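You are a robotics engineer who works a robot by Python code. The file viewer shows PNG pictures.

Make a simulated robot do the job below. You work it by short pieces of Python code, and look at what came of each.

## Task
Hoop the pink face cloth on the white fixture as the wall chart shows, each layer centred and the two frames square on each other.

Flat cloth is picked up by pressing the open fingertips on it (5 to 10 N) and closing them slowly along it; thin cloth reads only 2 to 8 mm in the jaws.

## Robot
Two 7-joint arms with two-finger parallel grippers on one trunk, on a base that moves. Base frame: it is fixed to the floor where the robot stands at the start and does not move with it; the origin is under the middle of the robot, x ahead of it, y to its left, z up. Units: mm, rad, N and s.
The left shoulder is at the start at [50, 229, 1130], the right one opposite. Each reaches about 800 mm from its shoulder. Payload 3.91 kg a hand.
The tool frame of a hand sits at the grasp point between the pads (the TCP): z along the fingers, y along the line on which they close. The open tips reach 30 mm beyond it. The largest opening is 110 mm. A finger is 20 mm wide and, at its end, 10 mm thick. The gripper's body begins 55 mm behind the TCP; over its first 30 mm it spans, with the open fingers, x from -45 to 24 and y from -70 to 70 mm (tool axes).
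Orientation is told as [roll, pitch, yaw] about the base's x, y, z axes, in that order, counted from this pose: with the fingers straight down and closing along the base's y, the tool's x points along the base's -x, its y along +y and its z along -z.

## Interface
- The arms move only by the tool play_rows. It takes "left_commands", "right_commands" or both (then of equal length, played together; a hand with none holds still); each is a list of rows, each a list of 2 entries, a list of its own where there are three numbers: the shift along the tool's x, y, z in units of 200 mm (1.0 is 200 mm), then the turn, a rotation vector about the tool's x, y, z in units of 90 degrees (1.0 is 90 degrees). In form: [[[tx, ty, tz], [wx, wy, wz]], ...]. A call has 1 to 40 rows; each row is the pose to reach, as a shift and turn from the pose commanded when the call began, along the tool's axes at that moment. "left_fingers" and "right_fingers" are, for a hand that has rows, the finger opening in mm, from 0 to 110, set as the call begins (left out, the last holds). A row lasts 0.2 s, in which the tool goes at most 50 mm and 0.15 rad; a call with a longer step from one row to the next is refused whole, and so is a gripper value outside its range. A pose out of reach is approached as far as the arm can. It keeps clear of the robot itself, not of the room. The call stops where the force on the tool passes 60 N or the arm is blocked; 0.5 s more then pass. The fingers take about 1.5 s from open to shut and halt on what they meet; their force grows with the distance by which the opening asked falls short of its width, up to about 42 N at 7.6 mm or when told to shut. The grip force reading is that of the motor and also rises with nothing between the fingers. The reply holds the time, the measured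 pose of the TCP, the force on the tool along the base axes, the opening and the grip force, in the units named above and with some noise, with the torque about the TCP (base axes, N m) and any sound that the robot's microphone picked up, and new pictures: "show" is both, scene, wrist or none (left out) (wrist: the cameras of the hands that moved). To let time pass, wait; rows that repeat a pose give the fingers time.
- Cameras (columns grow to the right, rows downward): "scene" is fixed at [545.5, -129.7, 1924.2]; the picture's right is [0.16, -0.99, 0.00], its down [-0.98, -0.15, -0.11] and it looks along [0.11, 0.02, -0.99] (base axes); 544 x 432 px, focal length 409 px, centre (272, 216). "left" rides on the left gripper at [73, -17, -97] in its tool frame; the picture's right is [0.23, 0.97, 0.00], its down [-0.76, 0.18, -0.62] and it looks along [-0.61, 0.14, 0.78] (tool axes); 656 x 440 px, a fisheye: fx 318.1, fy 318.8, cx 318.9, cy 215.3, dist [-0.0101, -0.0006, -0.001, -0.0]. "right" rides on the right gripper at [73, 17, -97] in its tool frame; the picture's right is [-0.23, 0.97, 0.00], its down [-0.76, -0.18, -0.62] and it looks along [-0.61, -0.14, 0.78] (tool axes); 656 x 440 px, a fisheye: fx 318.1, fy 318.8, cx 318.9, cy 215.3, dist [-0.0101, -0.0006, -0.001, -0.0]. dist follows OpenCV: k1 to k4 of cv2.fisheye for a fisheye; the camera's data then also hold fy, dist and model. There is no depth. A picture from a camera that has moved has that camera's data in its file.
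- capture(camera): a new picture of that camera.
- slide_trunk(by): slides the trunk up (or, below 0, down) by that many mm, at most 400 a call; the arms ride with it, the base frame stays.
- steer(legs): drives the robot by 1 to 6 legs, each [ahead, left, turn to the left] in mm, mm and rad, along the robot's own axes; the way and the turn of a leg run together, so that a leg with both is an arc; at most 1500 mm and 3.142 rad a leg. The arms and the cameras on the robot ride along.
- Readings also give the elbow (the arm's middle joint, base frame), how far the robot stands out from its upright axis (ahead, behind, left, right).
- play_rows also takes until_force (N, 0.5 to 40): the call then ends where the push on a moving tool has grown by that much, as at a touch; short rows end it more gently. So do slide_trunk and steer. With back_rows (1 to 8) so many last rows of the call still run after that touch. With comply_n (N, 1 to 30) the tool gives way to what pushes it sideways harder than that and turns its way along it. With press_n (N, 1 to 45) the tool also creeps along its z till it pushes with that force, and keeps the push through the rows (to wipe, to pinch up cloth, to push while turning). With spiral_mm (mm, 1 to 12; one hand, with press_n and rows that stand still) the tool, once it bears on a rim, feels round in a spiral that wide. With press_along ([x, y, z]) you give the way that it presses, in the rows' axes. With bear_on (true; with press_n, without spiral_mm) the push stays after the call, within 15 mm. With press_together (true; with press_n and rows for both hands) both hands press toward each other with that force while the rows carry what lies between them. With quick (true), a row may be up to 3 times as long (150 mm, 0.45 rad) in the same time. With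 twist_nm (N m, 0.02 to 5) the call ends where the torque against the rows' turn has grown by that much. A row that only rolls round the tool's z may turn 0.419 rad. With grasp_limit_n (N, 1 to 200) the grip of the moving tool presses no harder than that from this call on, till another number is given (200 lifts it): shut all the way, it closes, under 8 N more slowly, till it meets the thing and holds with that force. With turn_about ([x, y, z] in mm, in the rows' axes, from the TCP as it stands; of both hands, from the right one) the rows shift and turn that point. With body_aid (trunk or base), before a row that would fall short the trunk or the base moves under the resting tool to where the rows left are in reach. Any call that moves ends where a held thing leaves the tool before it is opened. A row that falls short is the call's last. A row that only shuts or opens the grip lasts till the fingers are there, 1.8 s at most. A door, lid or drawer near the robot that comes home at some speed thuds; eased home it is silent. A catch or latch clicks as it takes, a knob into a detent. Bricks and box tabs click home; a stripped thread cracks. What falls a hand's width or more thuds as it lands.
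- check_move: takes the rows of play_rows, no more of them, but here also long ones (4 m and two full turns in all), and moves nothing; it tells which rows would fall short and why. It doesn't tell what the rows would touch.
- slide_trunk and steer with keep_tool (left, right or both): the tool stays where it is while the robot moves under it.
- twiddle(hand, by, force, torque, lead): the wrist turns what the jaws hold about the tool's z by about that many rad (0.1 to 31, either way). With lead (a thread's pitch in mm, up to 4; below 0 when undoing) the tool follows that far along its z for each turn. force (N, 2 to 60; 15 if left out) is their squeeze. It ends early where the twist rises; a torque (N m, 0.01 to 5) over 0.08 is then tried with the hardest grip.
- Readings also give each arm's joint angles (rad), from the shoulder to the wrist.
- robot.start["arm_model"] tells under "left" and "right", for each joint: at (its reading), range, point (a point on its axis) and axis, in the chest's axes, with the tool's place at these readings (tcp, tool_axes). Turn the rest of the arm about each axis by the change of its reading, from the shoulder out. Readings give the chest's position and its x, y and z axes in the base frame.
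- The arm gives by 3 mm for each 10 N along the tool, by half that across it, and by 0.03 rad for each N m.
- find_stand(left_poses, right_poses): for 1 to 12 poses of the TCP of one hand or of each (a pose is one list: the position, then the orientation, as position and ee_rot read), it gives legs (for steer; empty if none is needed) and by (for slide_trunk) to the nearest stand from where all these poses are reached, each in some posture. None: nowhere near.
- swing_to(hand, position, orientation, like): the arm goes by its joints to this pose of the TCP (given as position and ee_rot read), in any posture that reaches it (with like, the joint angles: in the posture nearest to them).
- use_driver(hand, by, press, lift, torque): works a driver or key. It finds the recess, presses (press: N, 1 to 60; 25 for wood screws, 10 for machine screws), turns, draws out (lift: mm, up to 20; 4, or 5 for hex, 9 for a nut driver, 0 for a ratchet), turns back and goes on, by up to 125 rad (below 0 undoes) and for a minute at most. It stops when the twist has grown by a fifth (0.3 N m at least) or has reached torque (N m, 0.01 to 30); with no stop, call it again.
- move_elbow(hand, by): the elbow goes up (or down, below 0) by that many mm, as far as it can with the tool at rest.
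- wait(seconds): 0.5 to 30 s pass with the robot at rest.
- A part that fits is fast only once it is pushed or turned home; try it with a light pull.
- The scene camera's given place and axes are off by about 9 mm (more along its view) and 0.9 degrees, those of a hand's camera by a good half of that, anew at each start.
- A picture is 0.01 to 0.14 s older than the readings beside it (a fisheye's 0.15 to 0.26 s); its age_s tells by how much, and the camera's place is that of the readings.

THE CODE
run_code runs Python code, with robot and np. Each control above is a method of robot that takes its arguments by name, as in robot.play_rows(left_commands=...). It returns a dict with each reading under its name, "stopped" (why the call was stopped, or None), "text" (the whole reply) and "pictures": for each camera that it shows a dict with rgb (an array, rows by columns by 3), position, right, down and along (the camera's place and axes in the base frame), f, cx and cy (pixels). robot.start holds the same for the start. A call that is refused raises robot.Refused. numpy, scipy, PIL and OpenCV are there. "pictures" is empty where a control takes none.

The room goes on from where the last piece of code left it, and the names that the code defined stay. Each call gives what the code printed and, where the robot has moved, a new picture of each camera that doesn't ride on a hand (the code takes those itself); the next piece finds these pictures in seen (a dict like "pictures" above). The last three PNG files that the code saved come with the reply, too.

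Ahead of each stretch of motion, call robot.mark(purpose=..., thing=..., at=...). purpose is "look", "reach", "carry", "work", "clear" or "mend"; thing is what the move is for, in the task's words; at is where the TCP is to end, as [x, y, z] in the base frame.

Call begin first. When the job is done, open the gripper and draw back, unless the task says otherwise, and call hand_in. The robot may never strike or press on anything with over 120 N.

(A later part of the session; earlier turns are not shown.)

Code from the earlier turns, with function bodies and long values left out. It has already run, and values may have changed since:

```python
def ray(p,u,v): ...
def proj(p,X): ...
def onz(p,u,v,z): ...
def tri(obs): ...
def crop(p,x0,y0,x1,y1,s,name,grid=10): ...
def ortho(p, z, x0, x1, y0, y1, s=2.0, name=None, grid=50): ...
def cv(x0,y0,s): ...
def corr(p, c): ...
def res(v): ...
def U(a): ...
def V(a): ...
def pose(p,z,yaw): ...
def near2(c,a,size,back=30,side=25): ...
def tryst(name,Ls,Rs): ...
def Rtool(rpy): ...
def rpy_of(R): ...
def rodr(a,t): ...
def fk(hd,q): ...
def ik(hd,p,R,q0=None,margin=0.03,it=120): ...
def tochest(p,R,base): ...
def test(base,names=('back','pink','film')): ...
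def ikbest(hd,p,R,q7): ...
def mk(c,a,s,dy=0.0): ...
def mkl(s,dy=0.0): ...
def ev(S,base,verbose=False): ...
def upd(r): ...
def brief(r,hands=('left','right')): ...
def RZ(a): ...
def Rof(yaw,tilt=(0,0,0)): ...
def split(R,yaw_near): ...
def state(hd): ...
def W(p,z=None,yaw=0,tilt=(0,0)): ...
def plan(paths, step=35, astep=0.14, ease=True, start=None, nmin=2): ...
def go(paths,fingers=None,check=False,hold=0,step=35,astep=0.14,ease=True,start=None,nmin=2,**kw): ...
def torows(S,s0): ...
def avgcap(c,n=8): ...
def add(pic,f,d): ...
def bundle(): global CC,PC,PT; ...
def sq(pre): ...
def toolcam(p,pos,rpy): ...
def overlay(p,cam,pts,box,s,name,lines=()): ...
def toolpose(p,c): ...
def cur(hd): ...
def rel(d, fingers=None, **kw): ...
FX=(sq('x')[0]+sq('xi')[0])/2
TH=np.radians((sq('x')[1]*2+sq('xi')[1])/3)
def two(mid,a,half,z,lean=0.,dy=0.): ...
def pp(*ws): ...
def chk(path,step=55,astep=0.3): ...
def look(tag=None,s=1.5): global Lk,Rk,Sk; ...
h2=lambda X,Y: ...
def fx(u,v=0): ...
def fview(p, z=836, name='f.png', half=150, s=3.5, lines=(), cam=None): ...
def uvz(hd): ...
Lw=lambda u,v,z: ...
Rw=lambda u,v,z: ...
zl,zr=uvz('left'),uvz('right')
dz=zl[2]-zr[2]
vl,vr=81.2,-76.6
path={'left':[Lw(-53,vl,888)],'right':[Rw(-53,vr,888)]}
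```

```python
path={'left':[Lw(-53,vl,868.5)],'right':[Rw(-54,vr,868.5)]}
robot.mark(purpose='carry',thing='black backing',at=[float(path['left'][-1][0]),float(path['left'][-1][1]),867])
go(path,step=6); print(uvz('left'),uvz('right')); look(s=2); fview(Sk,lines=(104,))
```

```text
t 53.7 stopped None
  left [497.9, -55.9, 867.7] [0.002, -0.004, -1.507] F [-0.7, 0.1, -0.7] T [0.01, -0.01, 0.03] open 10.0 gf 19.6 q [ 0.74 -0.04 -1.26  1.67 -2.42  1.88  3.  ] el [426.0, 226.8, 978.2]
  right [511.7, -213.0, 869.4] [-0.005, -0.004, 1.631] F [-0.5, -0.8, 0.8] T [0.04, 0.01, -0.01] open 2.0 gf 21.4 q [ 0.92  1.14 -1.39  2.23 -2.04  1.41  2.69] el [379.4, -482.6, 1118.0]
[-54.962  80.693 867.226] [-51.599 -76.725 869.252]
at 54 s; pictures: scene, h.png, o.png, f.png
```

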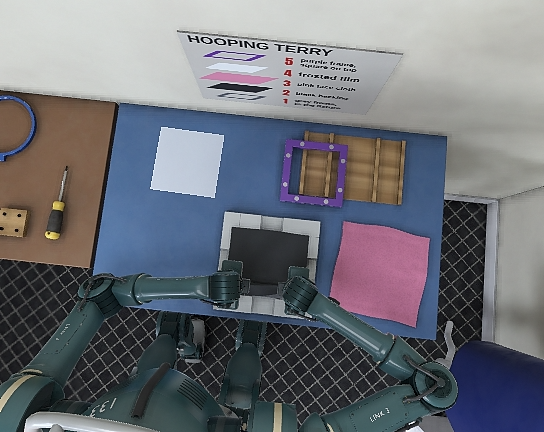

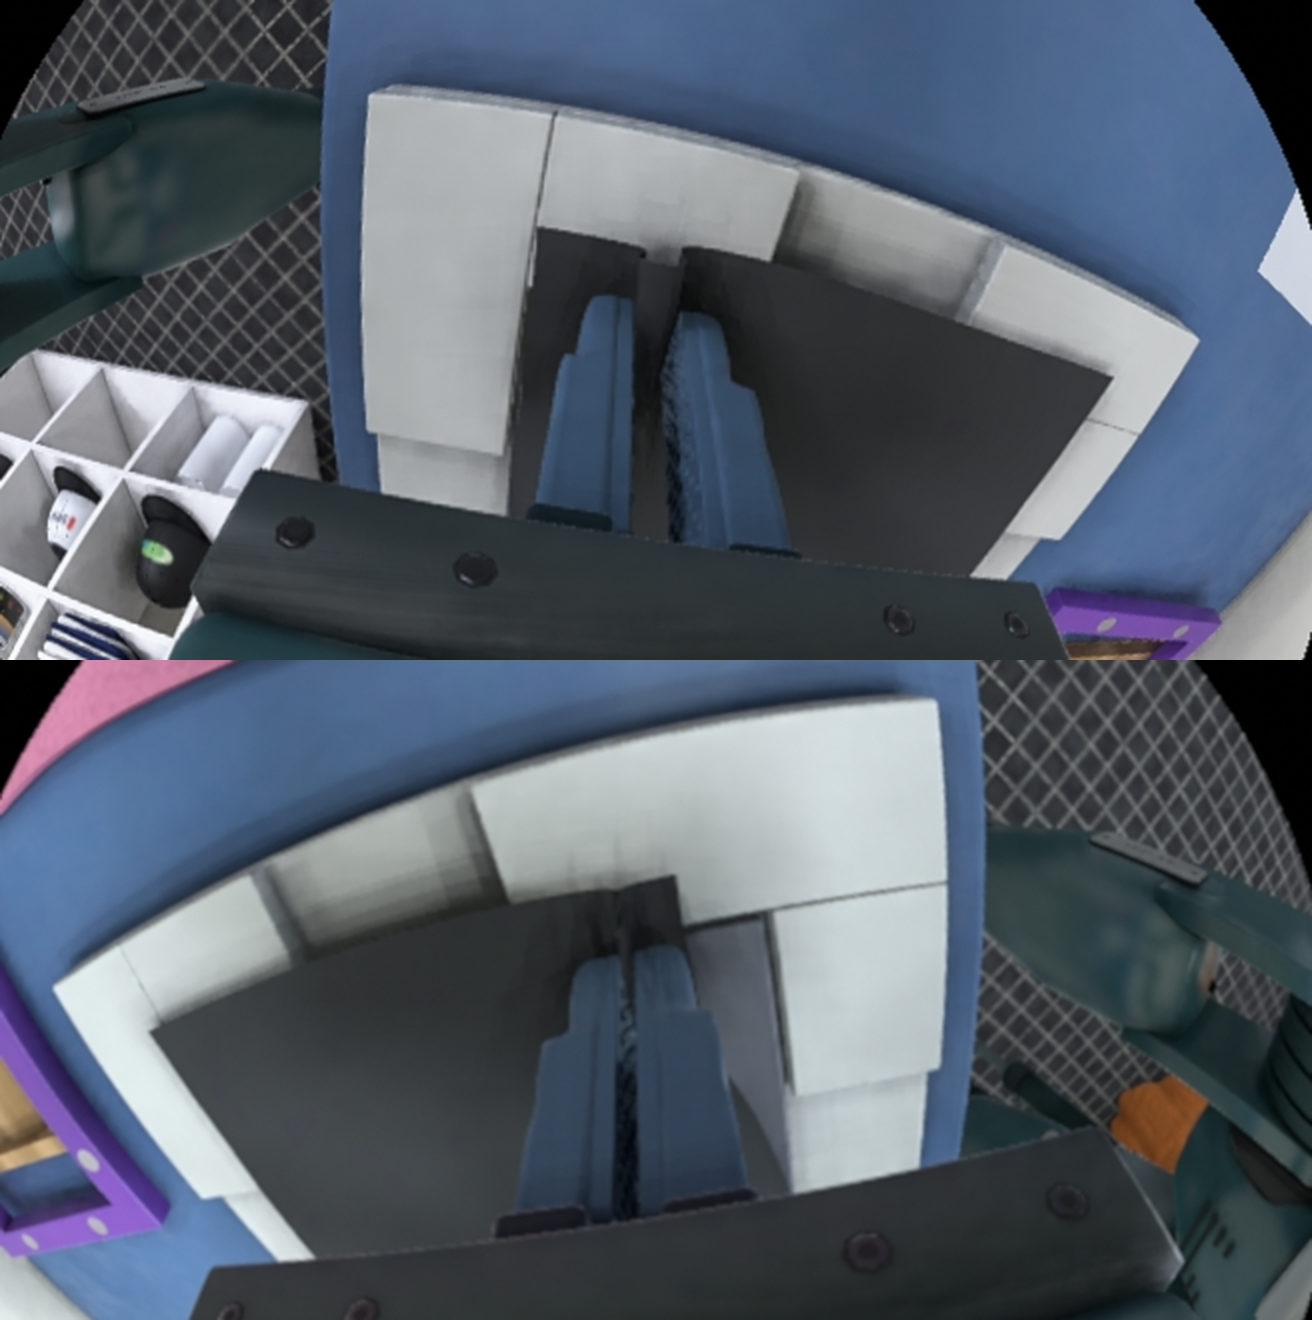

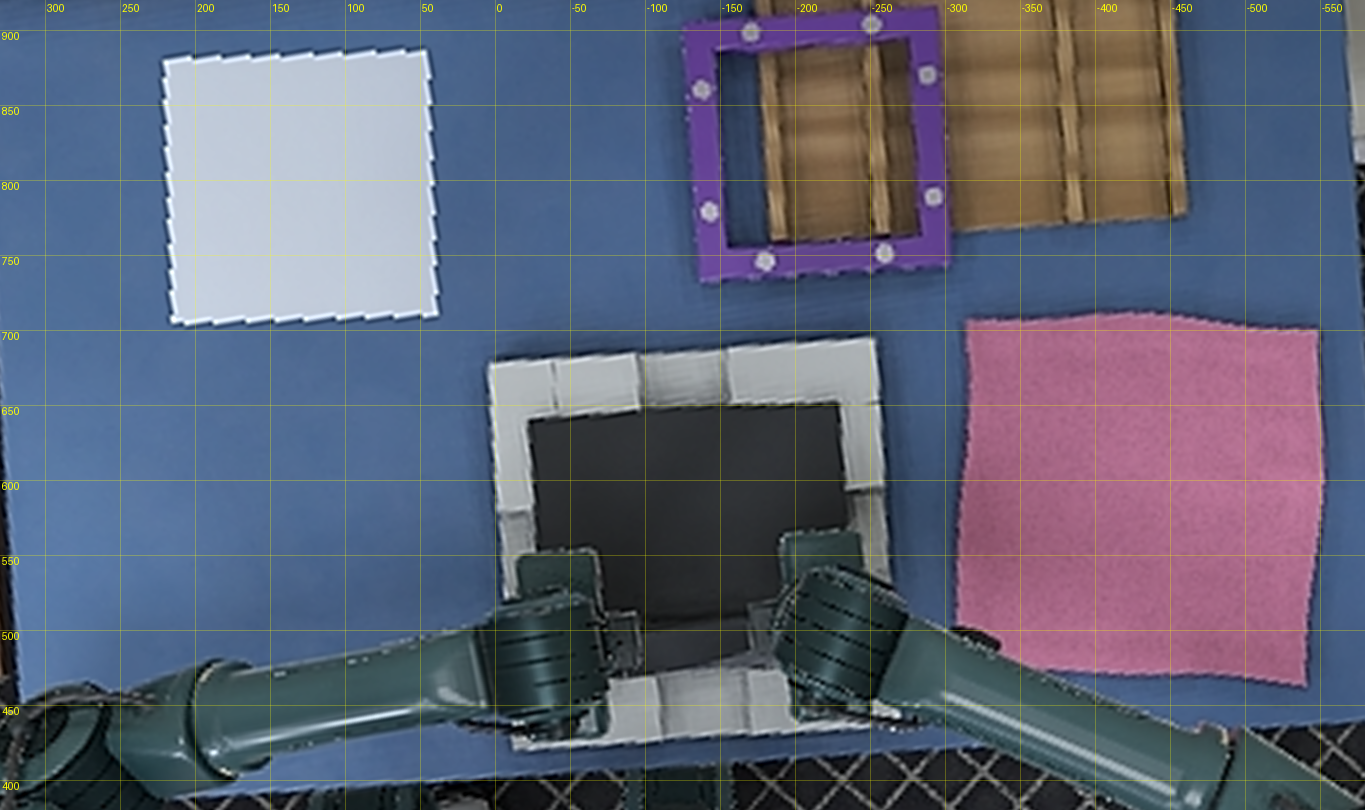

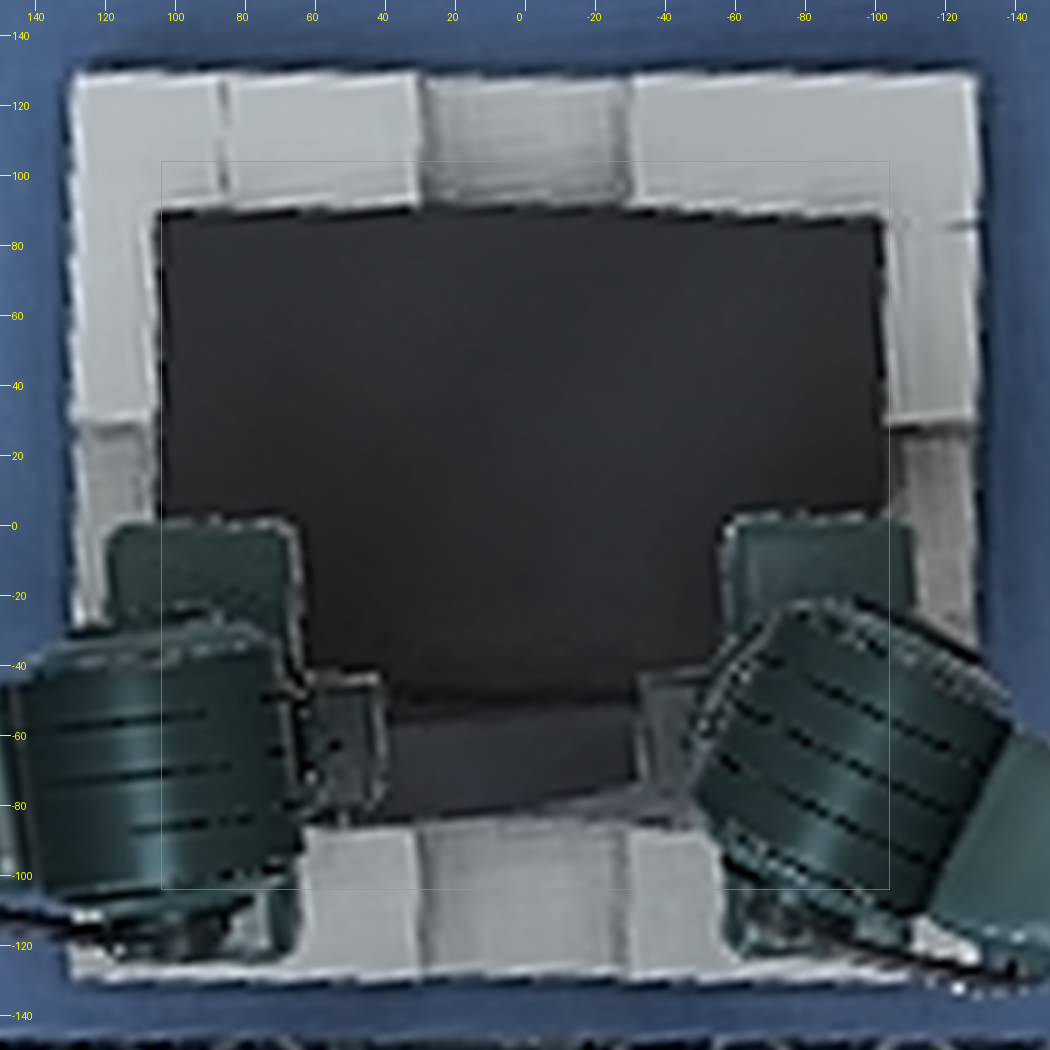

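```python
def gam(p,g=0.55):
    q=dict(p); q['rgb']=(255*(p['rgb']/255.)**g).astype(np.uint8); return q
Lk=avgcap('left',10); Rk=avgcap('right',10)
crop(gam(Lk),230,90,380,270,7,'a.png'); crop(gam(Rk),270,90,420,280,7,'b.png')
```

```text
at 54 s; pictures: a.png, b.png
```

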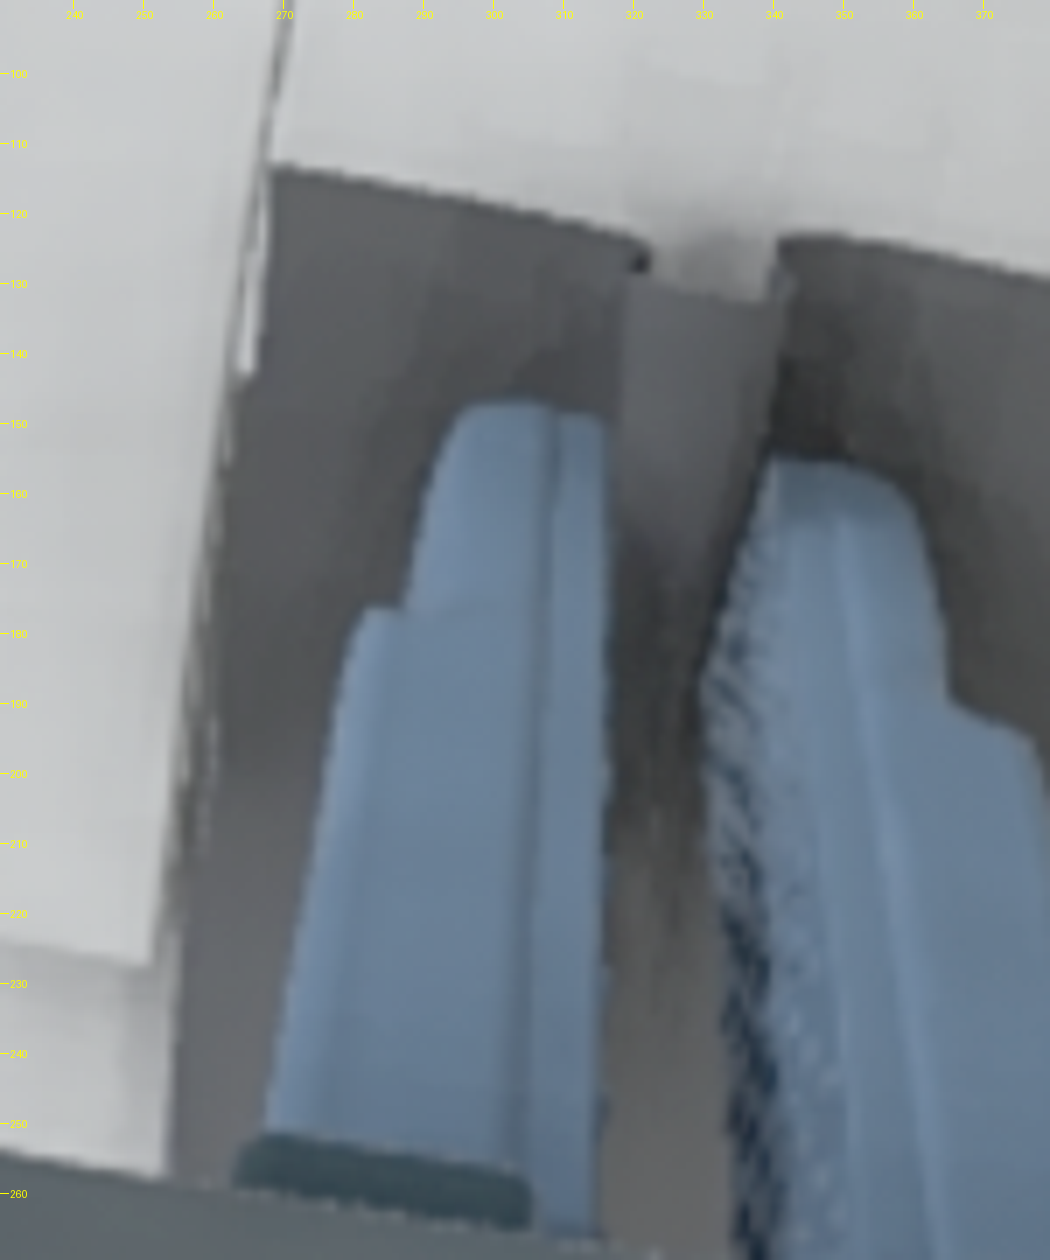

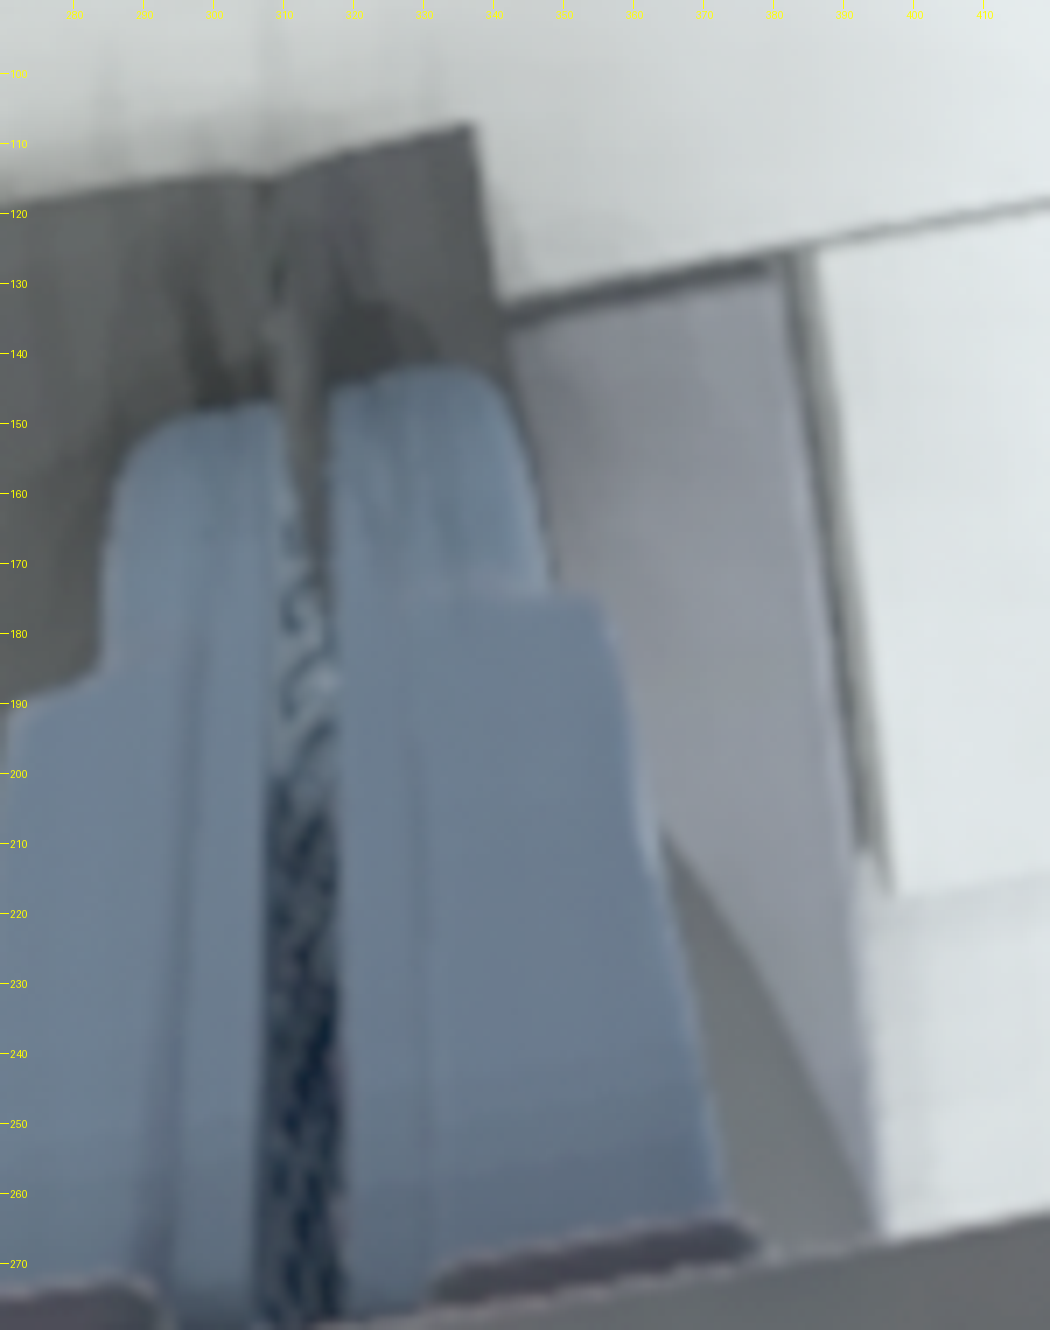

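```python
robot.mark(purpose='work',thing='black backing',at=[495,-56,866])
u_=U(TH); v_=V(TH); z_=np.array([0,0,1.])
r=rel({'left':[-v_*0.7-z_*1.6]*2,'right':[-v_*0.7-z_*3.4]*2})
r=rel({'left':[-u_*k for k in (1,2,2.5,2.5)],'right':[-u_*k for k in (5,8,10,10)]},fingers={'left':47,'right':56})
print(uvz('left'),uvz('right')); look(s=2); fview(Sk,lines=(104,))
```

```text
t 54.3 stopped None
  left [497.2, -54.8, 866.2] [0.002, -0.006, -1.507] F [-0.9, 0.1, 3.3] T [0.04, 0.05, 0.0] open 10.0 gf 19.9 q [ 0.74 -0.04 -1.26  1.67 -2.42  1.88  3.  ] el [424.5, 227.4, 980.3]
  right [510.8, -213.6, 867.4] [-0.005, -0.002, 1.631] F [0.3, -0.3, 2.7] T [-0.04, 0.02, 0.05] open 2.0 gf 21.5 q [ 0.92  1.14 -1.39  2.23 -2.05  1.4   2.68] el [380.3, -480.8, 1117.1]
t 55.2 stopped None
  left [496.2, -55.8, 866.7] [0.002, 0.004, -1.505] F [-0.6, 0.1, 2.7] T [0.0, 0.03, -0.03] open 46.9 gf 0.1 q [ 0.74 -0.05 -1.26  1.67 -2.42  1.89  3.  ] el [424.2, 221.2, 977.7]
  right [501.4, -215.2, 867.2] [-0.005, -0.002, 1.631] F [0.8, 0.2, 5.9] T [0.03, 0.18, 0.0] open 55.7 gf 0.1 q [ 0.9   1.16 -1.4   2.26 -2.06  1.4   2.7 ] el [372.1, -480.4, 1116.9]
[-56.962  80.742 867.102] [-61.646 -78.197 866.335]
at 55 s; pictures: scene, h.png, o.png, f.png
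```

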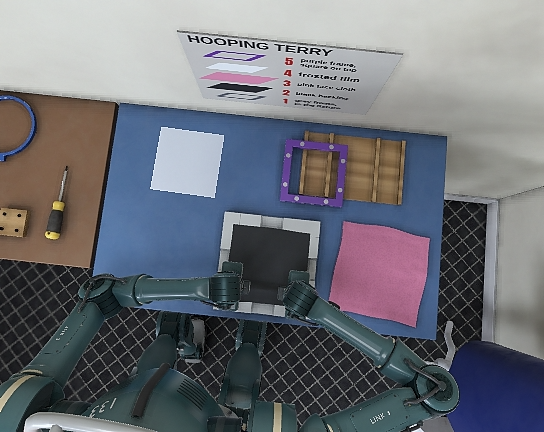

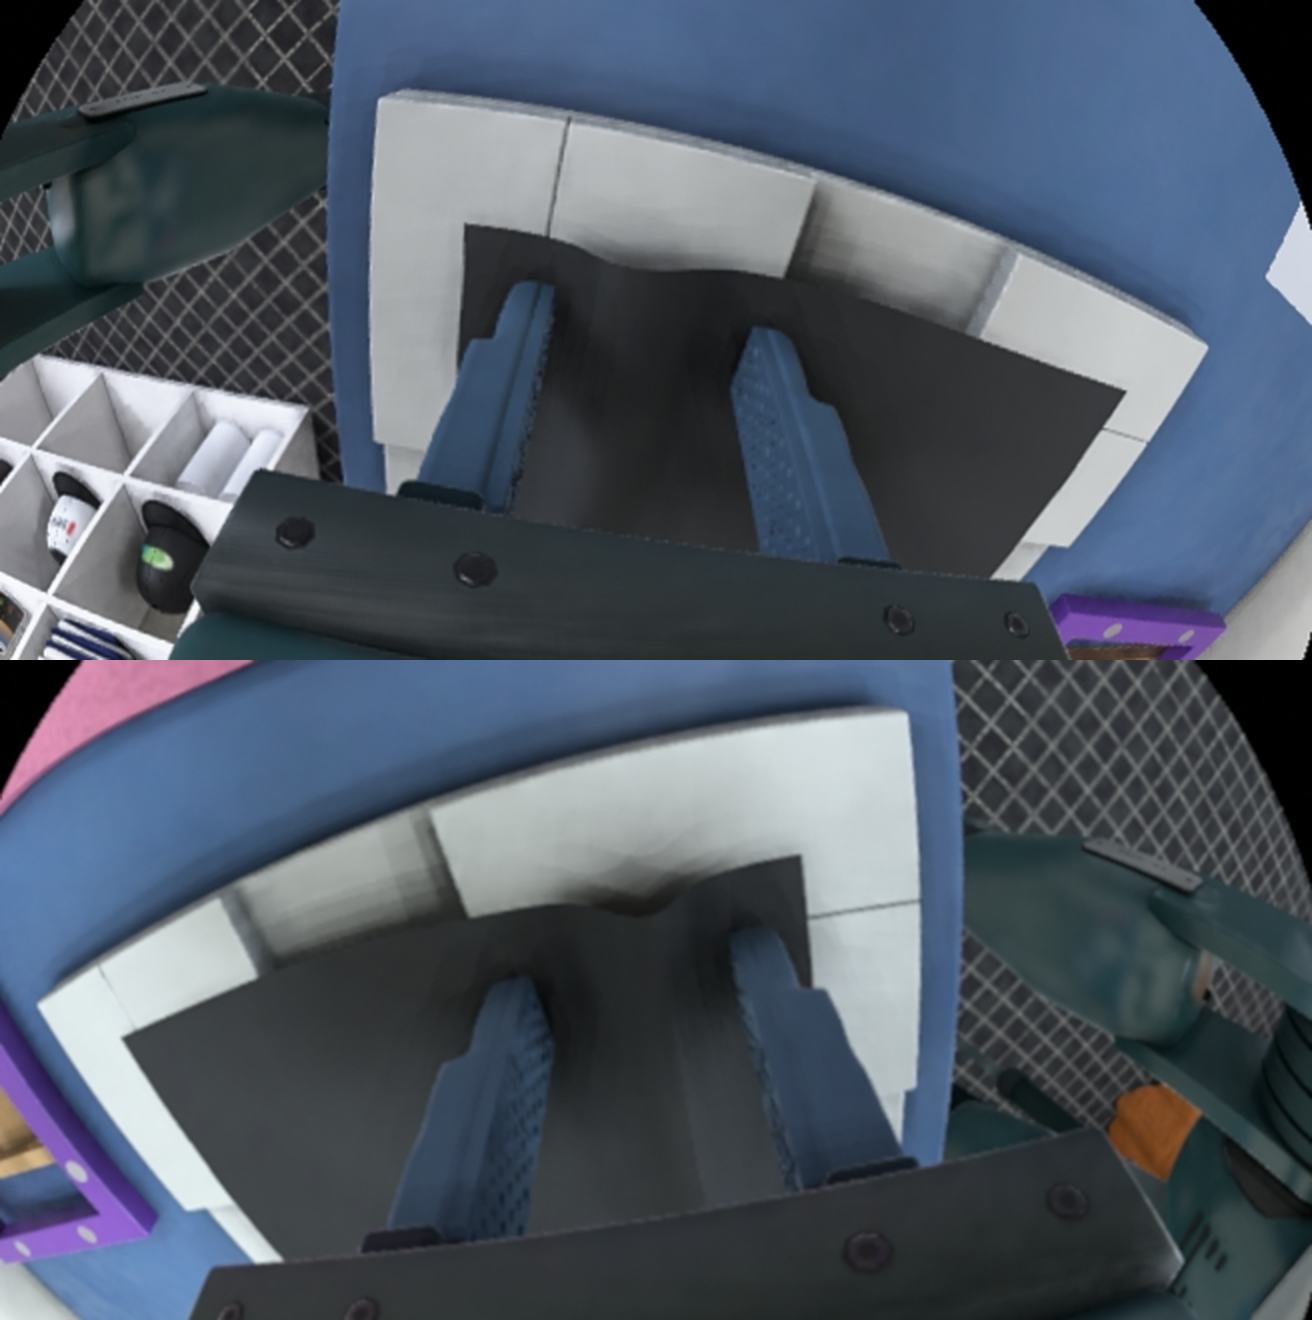

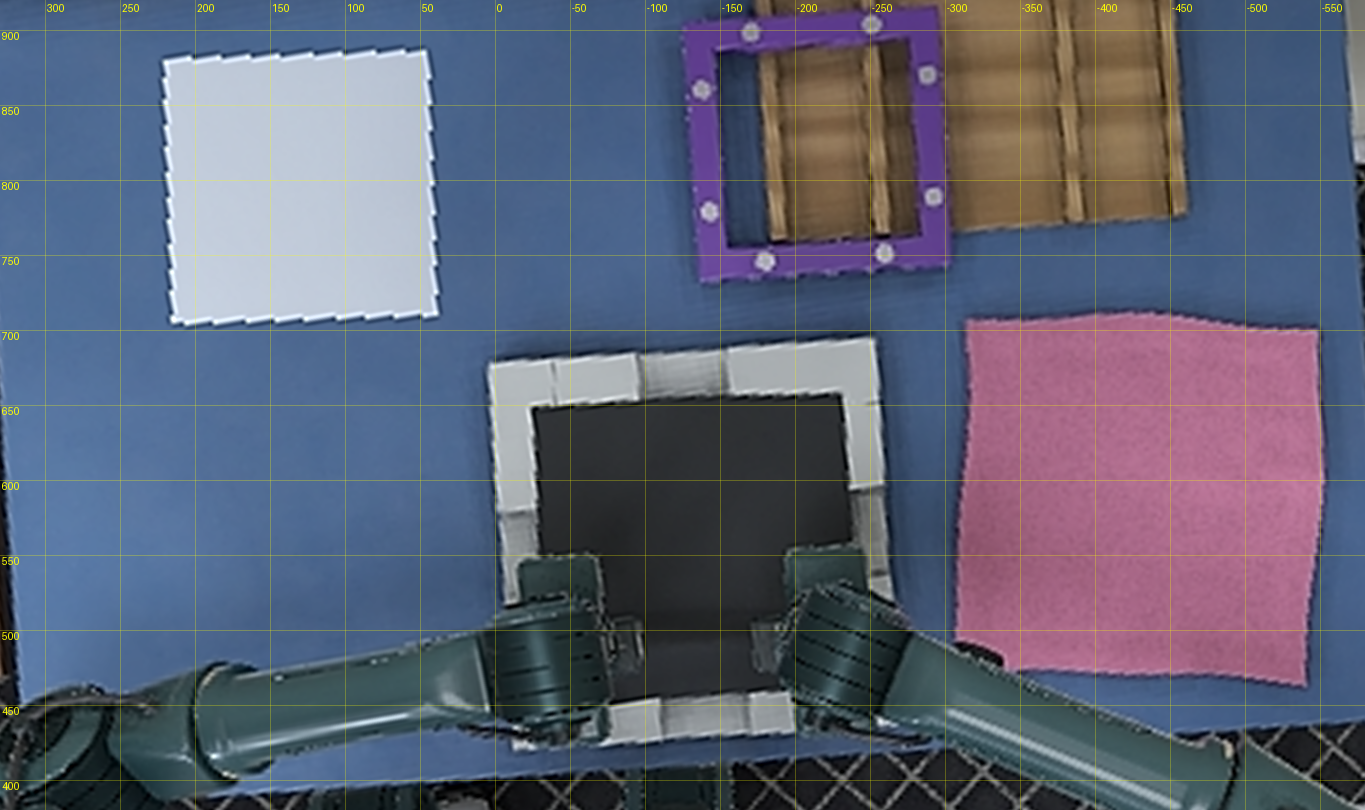

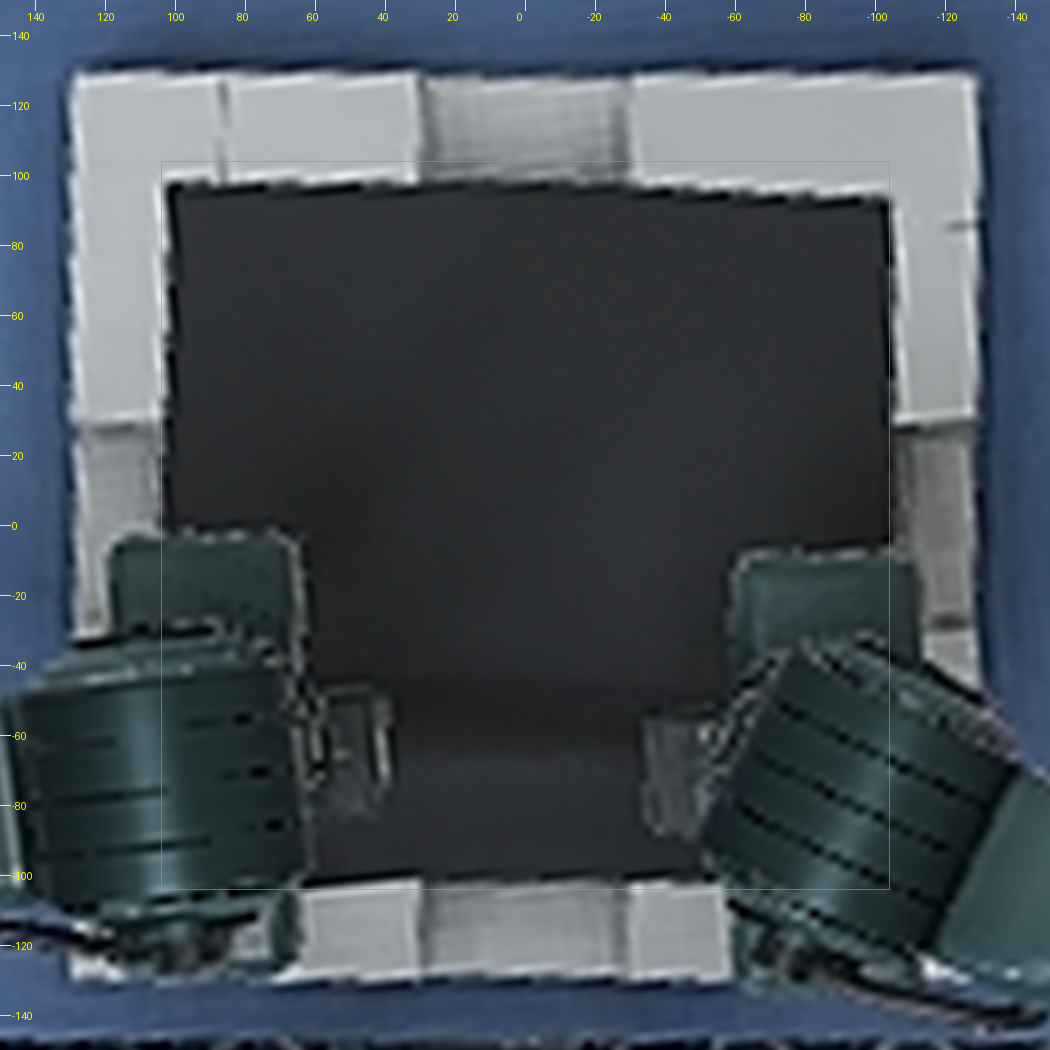

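```python
r=rel({'left':[np.r_[-z_*0.4,v_*0.010]],'right':[np.r_[-z_*0.1,v_*0.020]]})
r=rel({'left':[u_*k for k in (3,4,4)],'right':[u_*k for k in (4.5,6,6)]},fingers={'left':57,'right':70})
print(uvz('left'),uvz('right')); look(s=2); fview(Sk,lines=(104,))
```

```text
t 55.8 stopped None
  left [494.9, -55.6, 867.5] [-0.006, -0.002, -1.509] F [0.3, -1.1, 1.7] T [0.0, -0.05, -0.04] open 47.1 gf 0.1 q [ 0.74 -0.04 -1.26  1.67 -2.41  1.89  3.  ] el [424.6, 224.6, 980.2]
  right [501.1, -215.1, 867.4] [0.01, -0.001, 1.632] F [-0.3, -0.6, 5.9] T [0.03, -0.2, 0.0] open 55.6 gf 0.2 q [ 0.9   1.16 -1.4   2.25 -2.05  1.4   2.69] el [376.4, -479.5, 1117.9]
t 56.7 stopped None
  left [497.4, -54.6, 867.6] [-0.011, -0.001, -1.5] F [-0.3, 0.6, 2.4] T [0.0, -0.08, 0.0] open 57.1 gf 0.0 q [ 0.74 -0.05 -1.25  1.66 -2.41  1.88  3.  ] el [423.8, 225.0, 983.1]
  right [506.8, -215.3, 868.2] [0.01, -0.001, 1.632] F [-0.3, 0.5, 5.9] T [0.02, -0.21, 0.0] open 69.6 gf 0.1 q [ 0.91  1.15 -1.39  2.24 -2.04  1.41  2.68] el [379.3, -480.0, 1114.9]
[-55.093  81.349 866.843] [-56.017 -77.924 867.114]
at 57 s; pictures: scene, h.png, o.png, f.png
```

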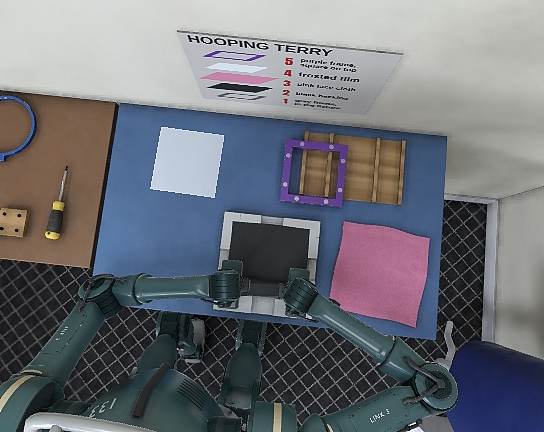

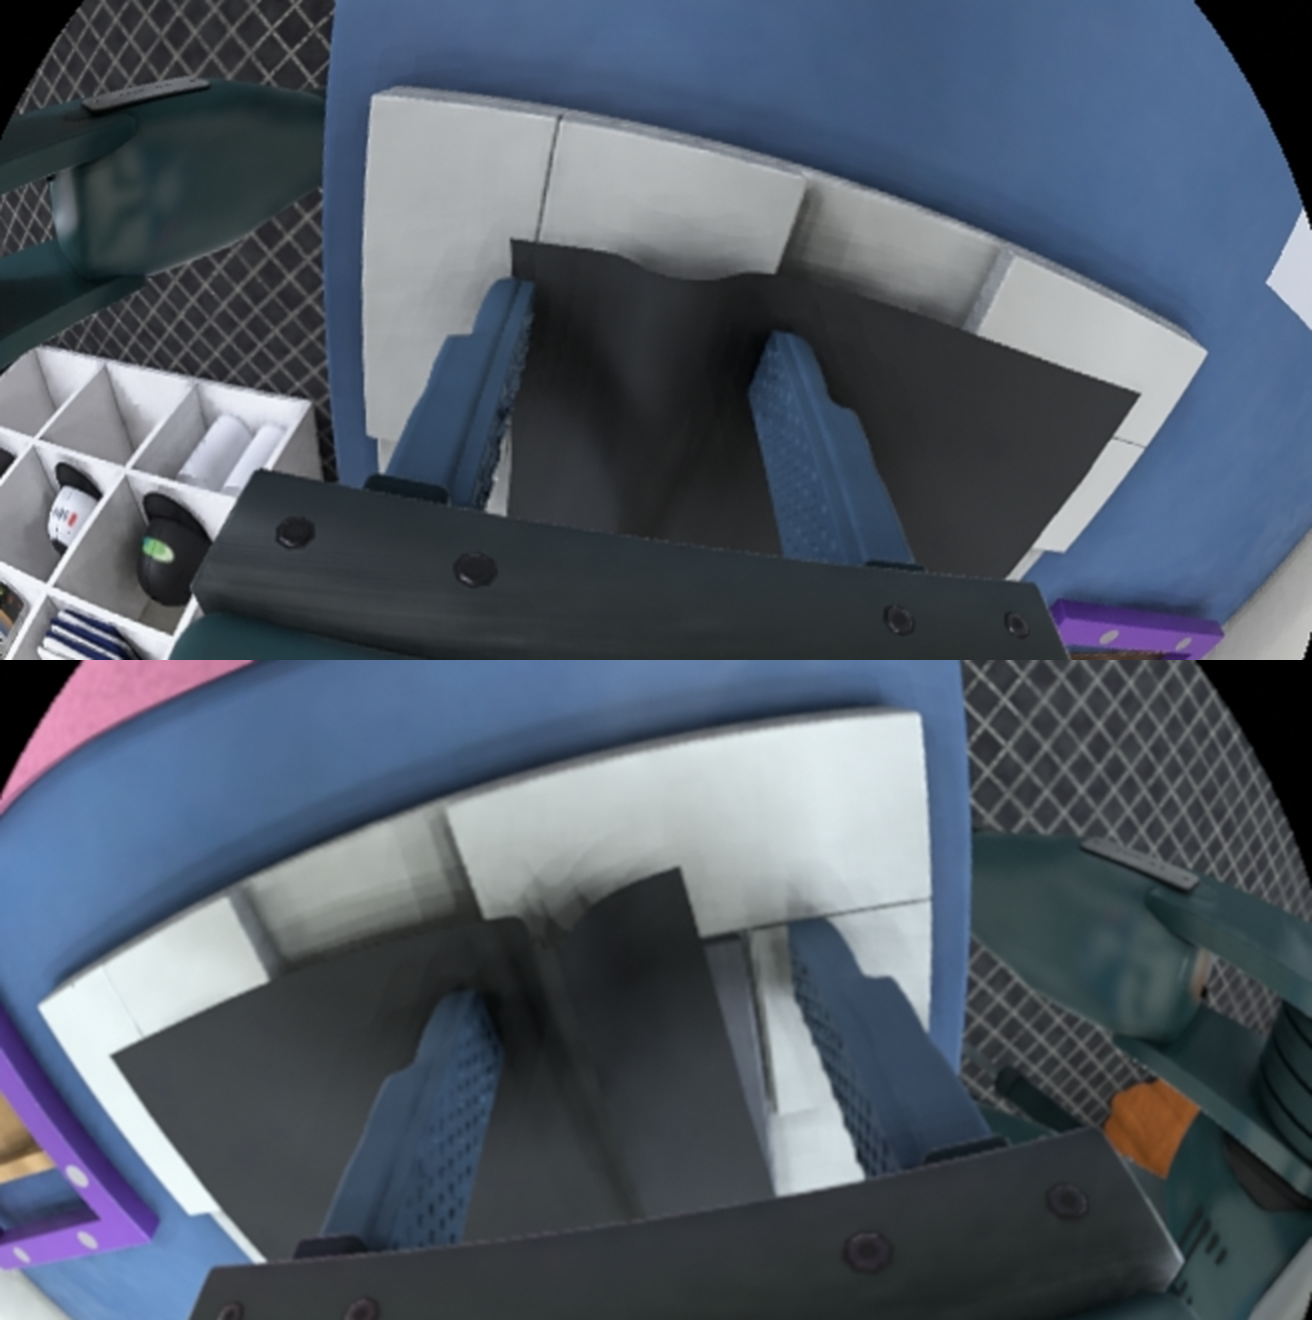

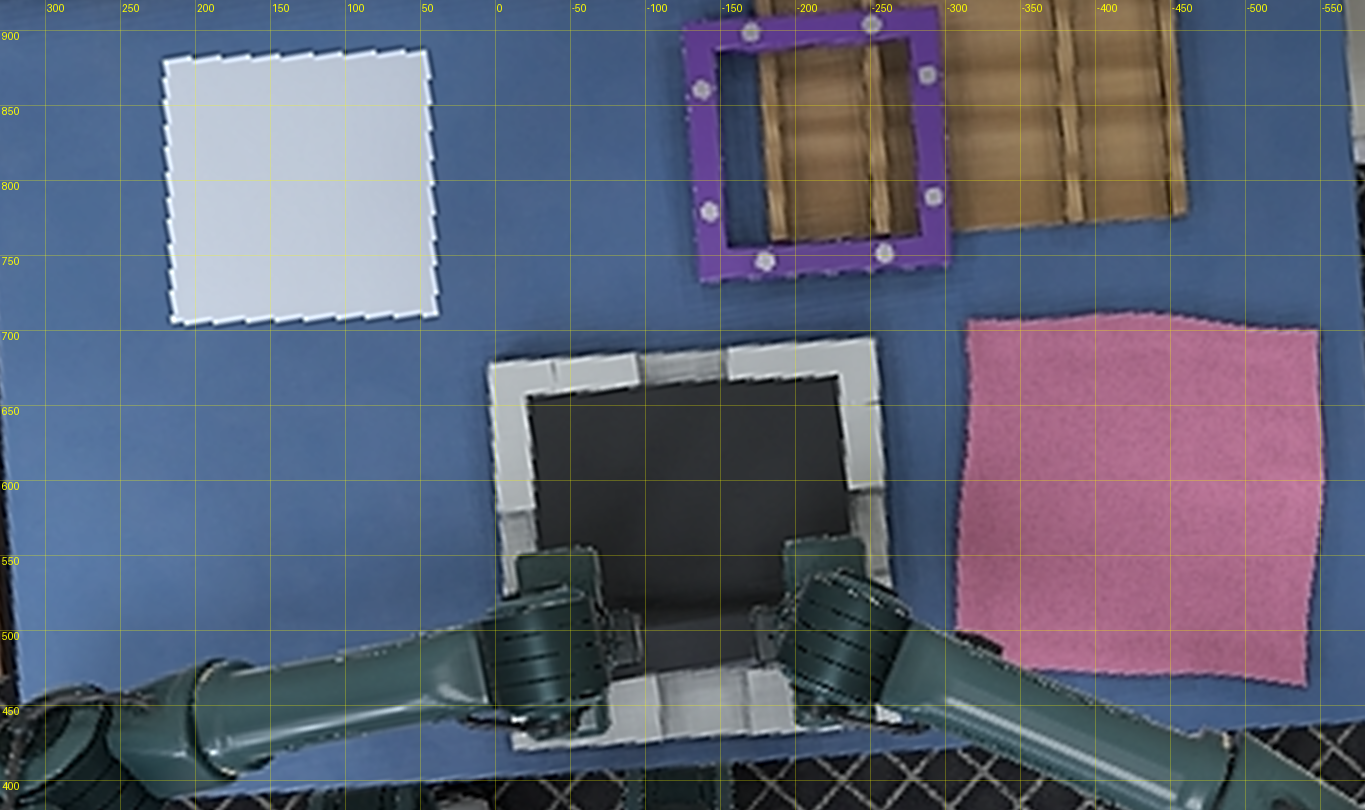

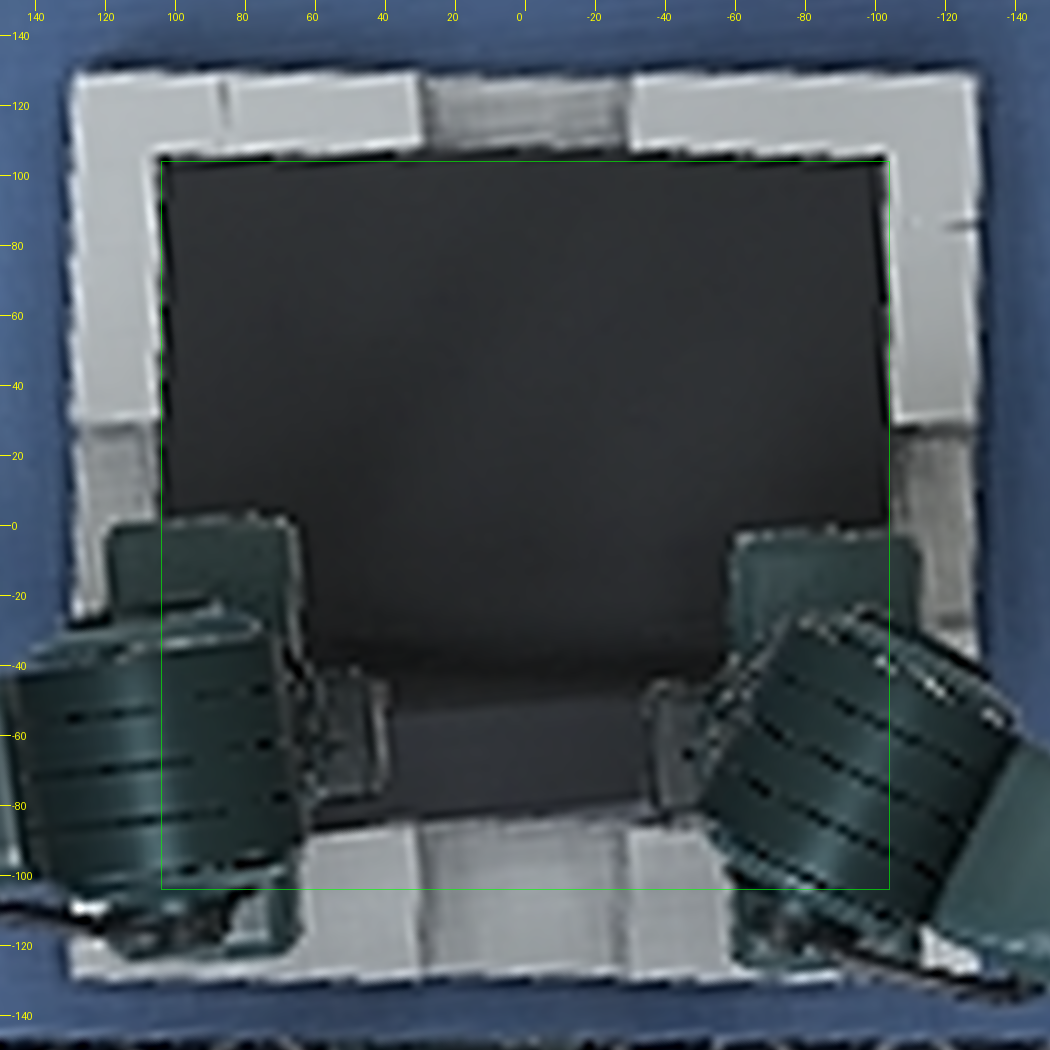

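```python
Lk=avgcap('left',10); Rk=avgcap('right',10); La,Ra=Lk,Rk
def st(p,lo=20,hi=130):
    q=dict(p); q['rgb']=(255*np.clip((p['rgb'].astype(float)-lo)/(hi-lo),0,1)**0.8).astype(np.uint8); return q
crop(st(Lk),230,90,430,290,6,'a.png'); crop(st(Rk),200,80,420,290,6,'b.png')
```

```text
at 57 s; pictures: a.png, b.png
```

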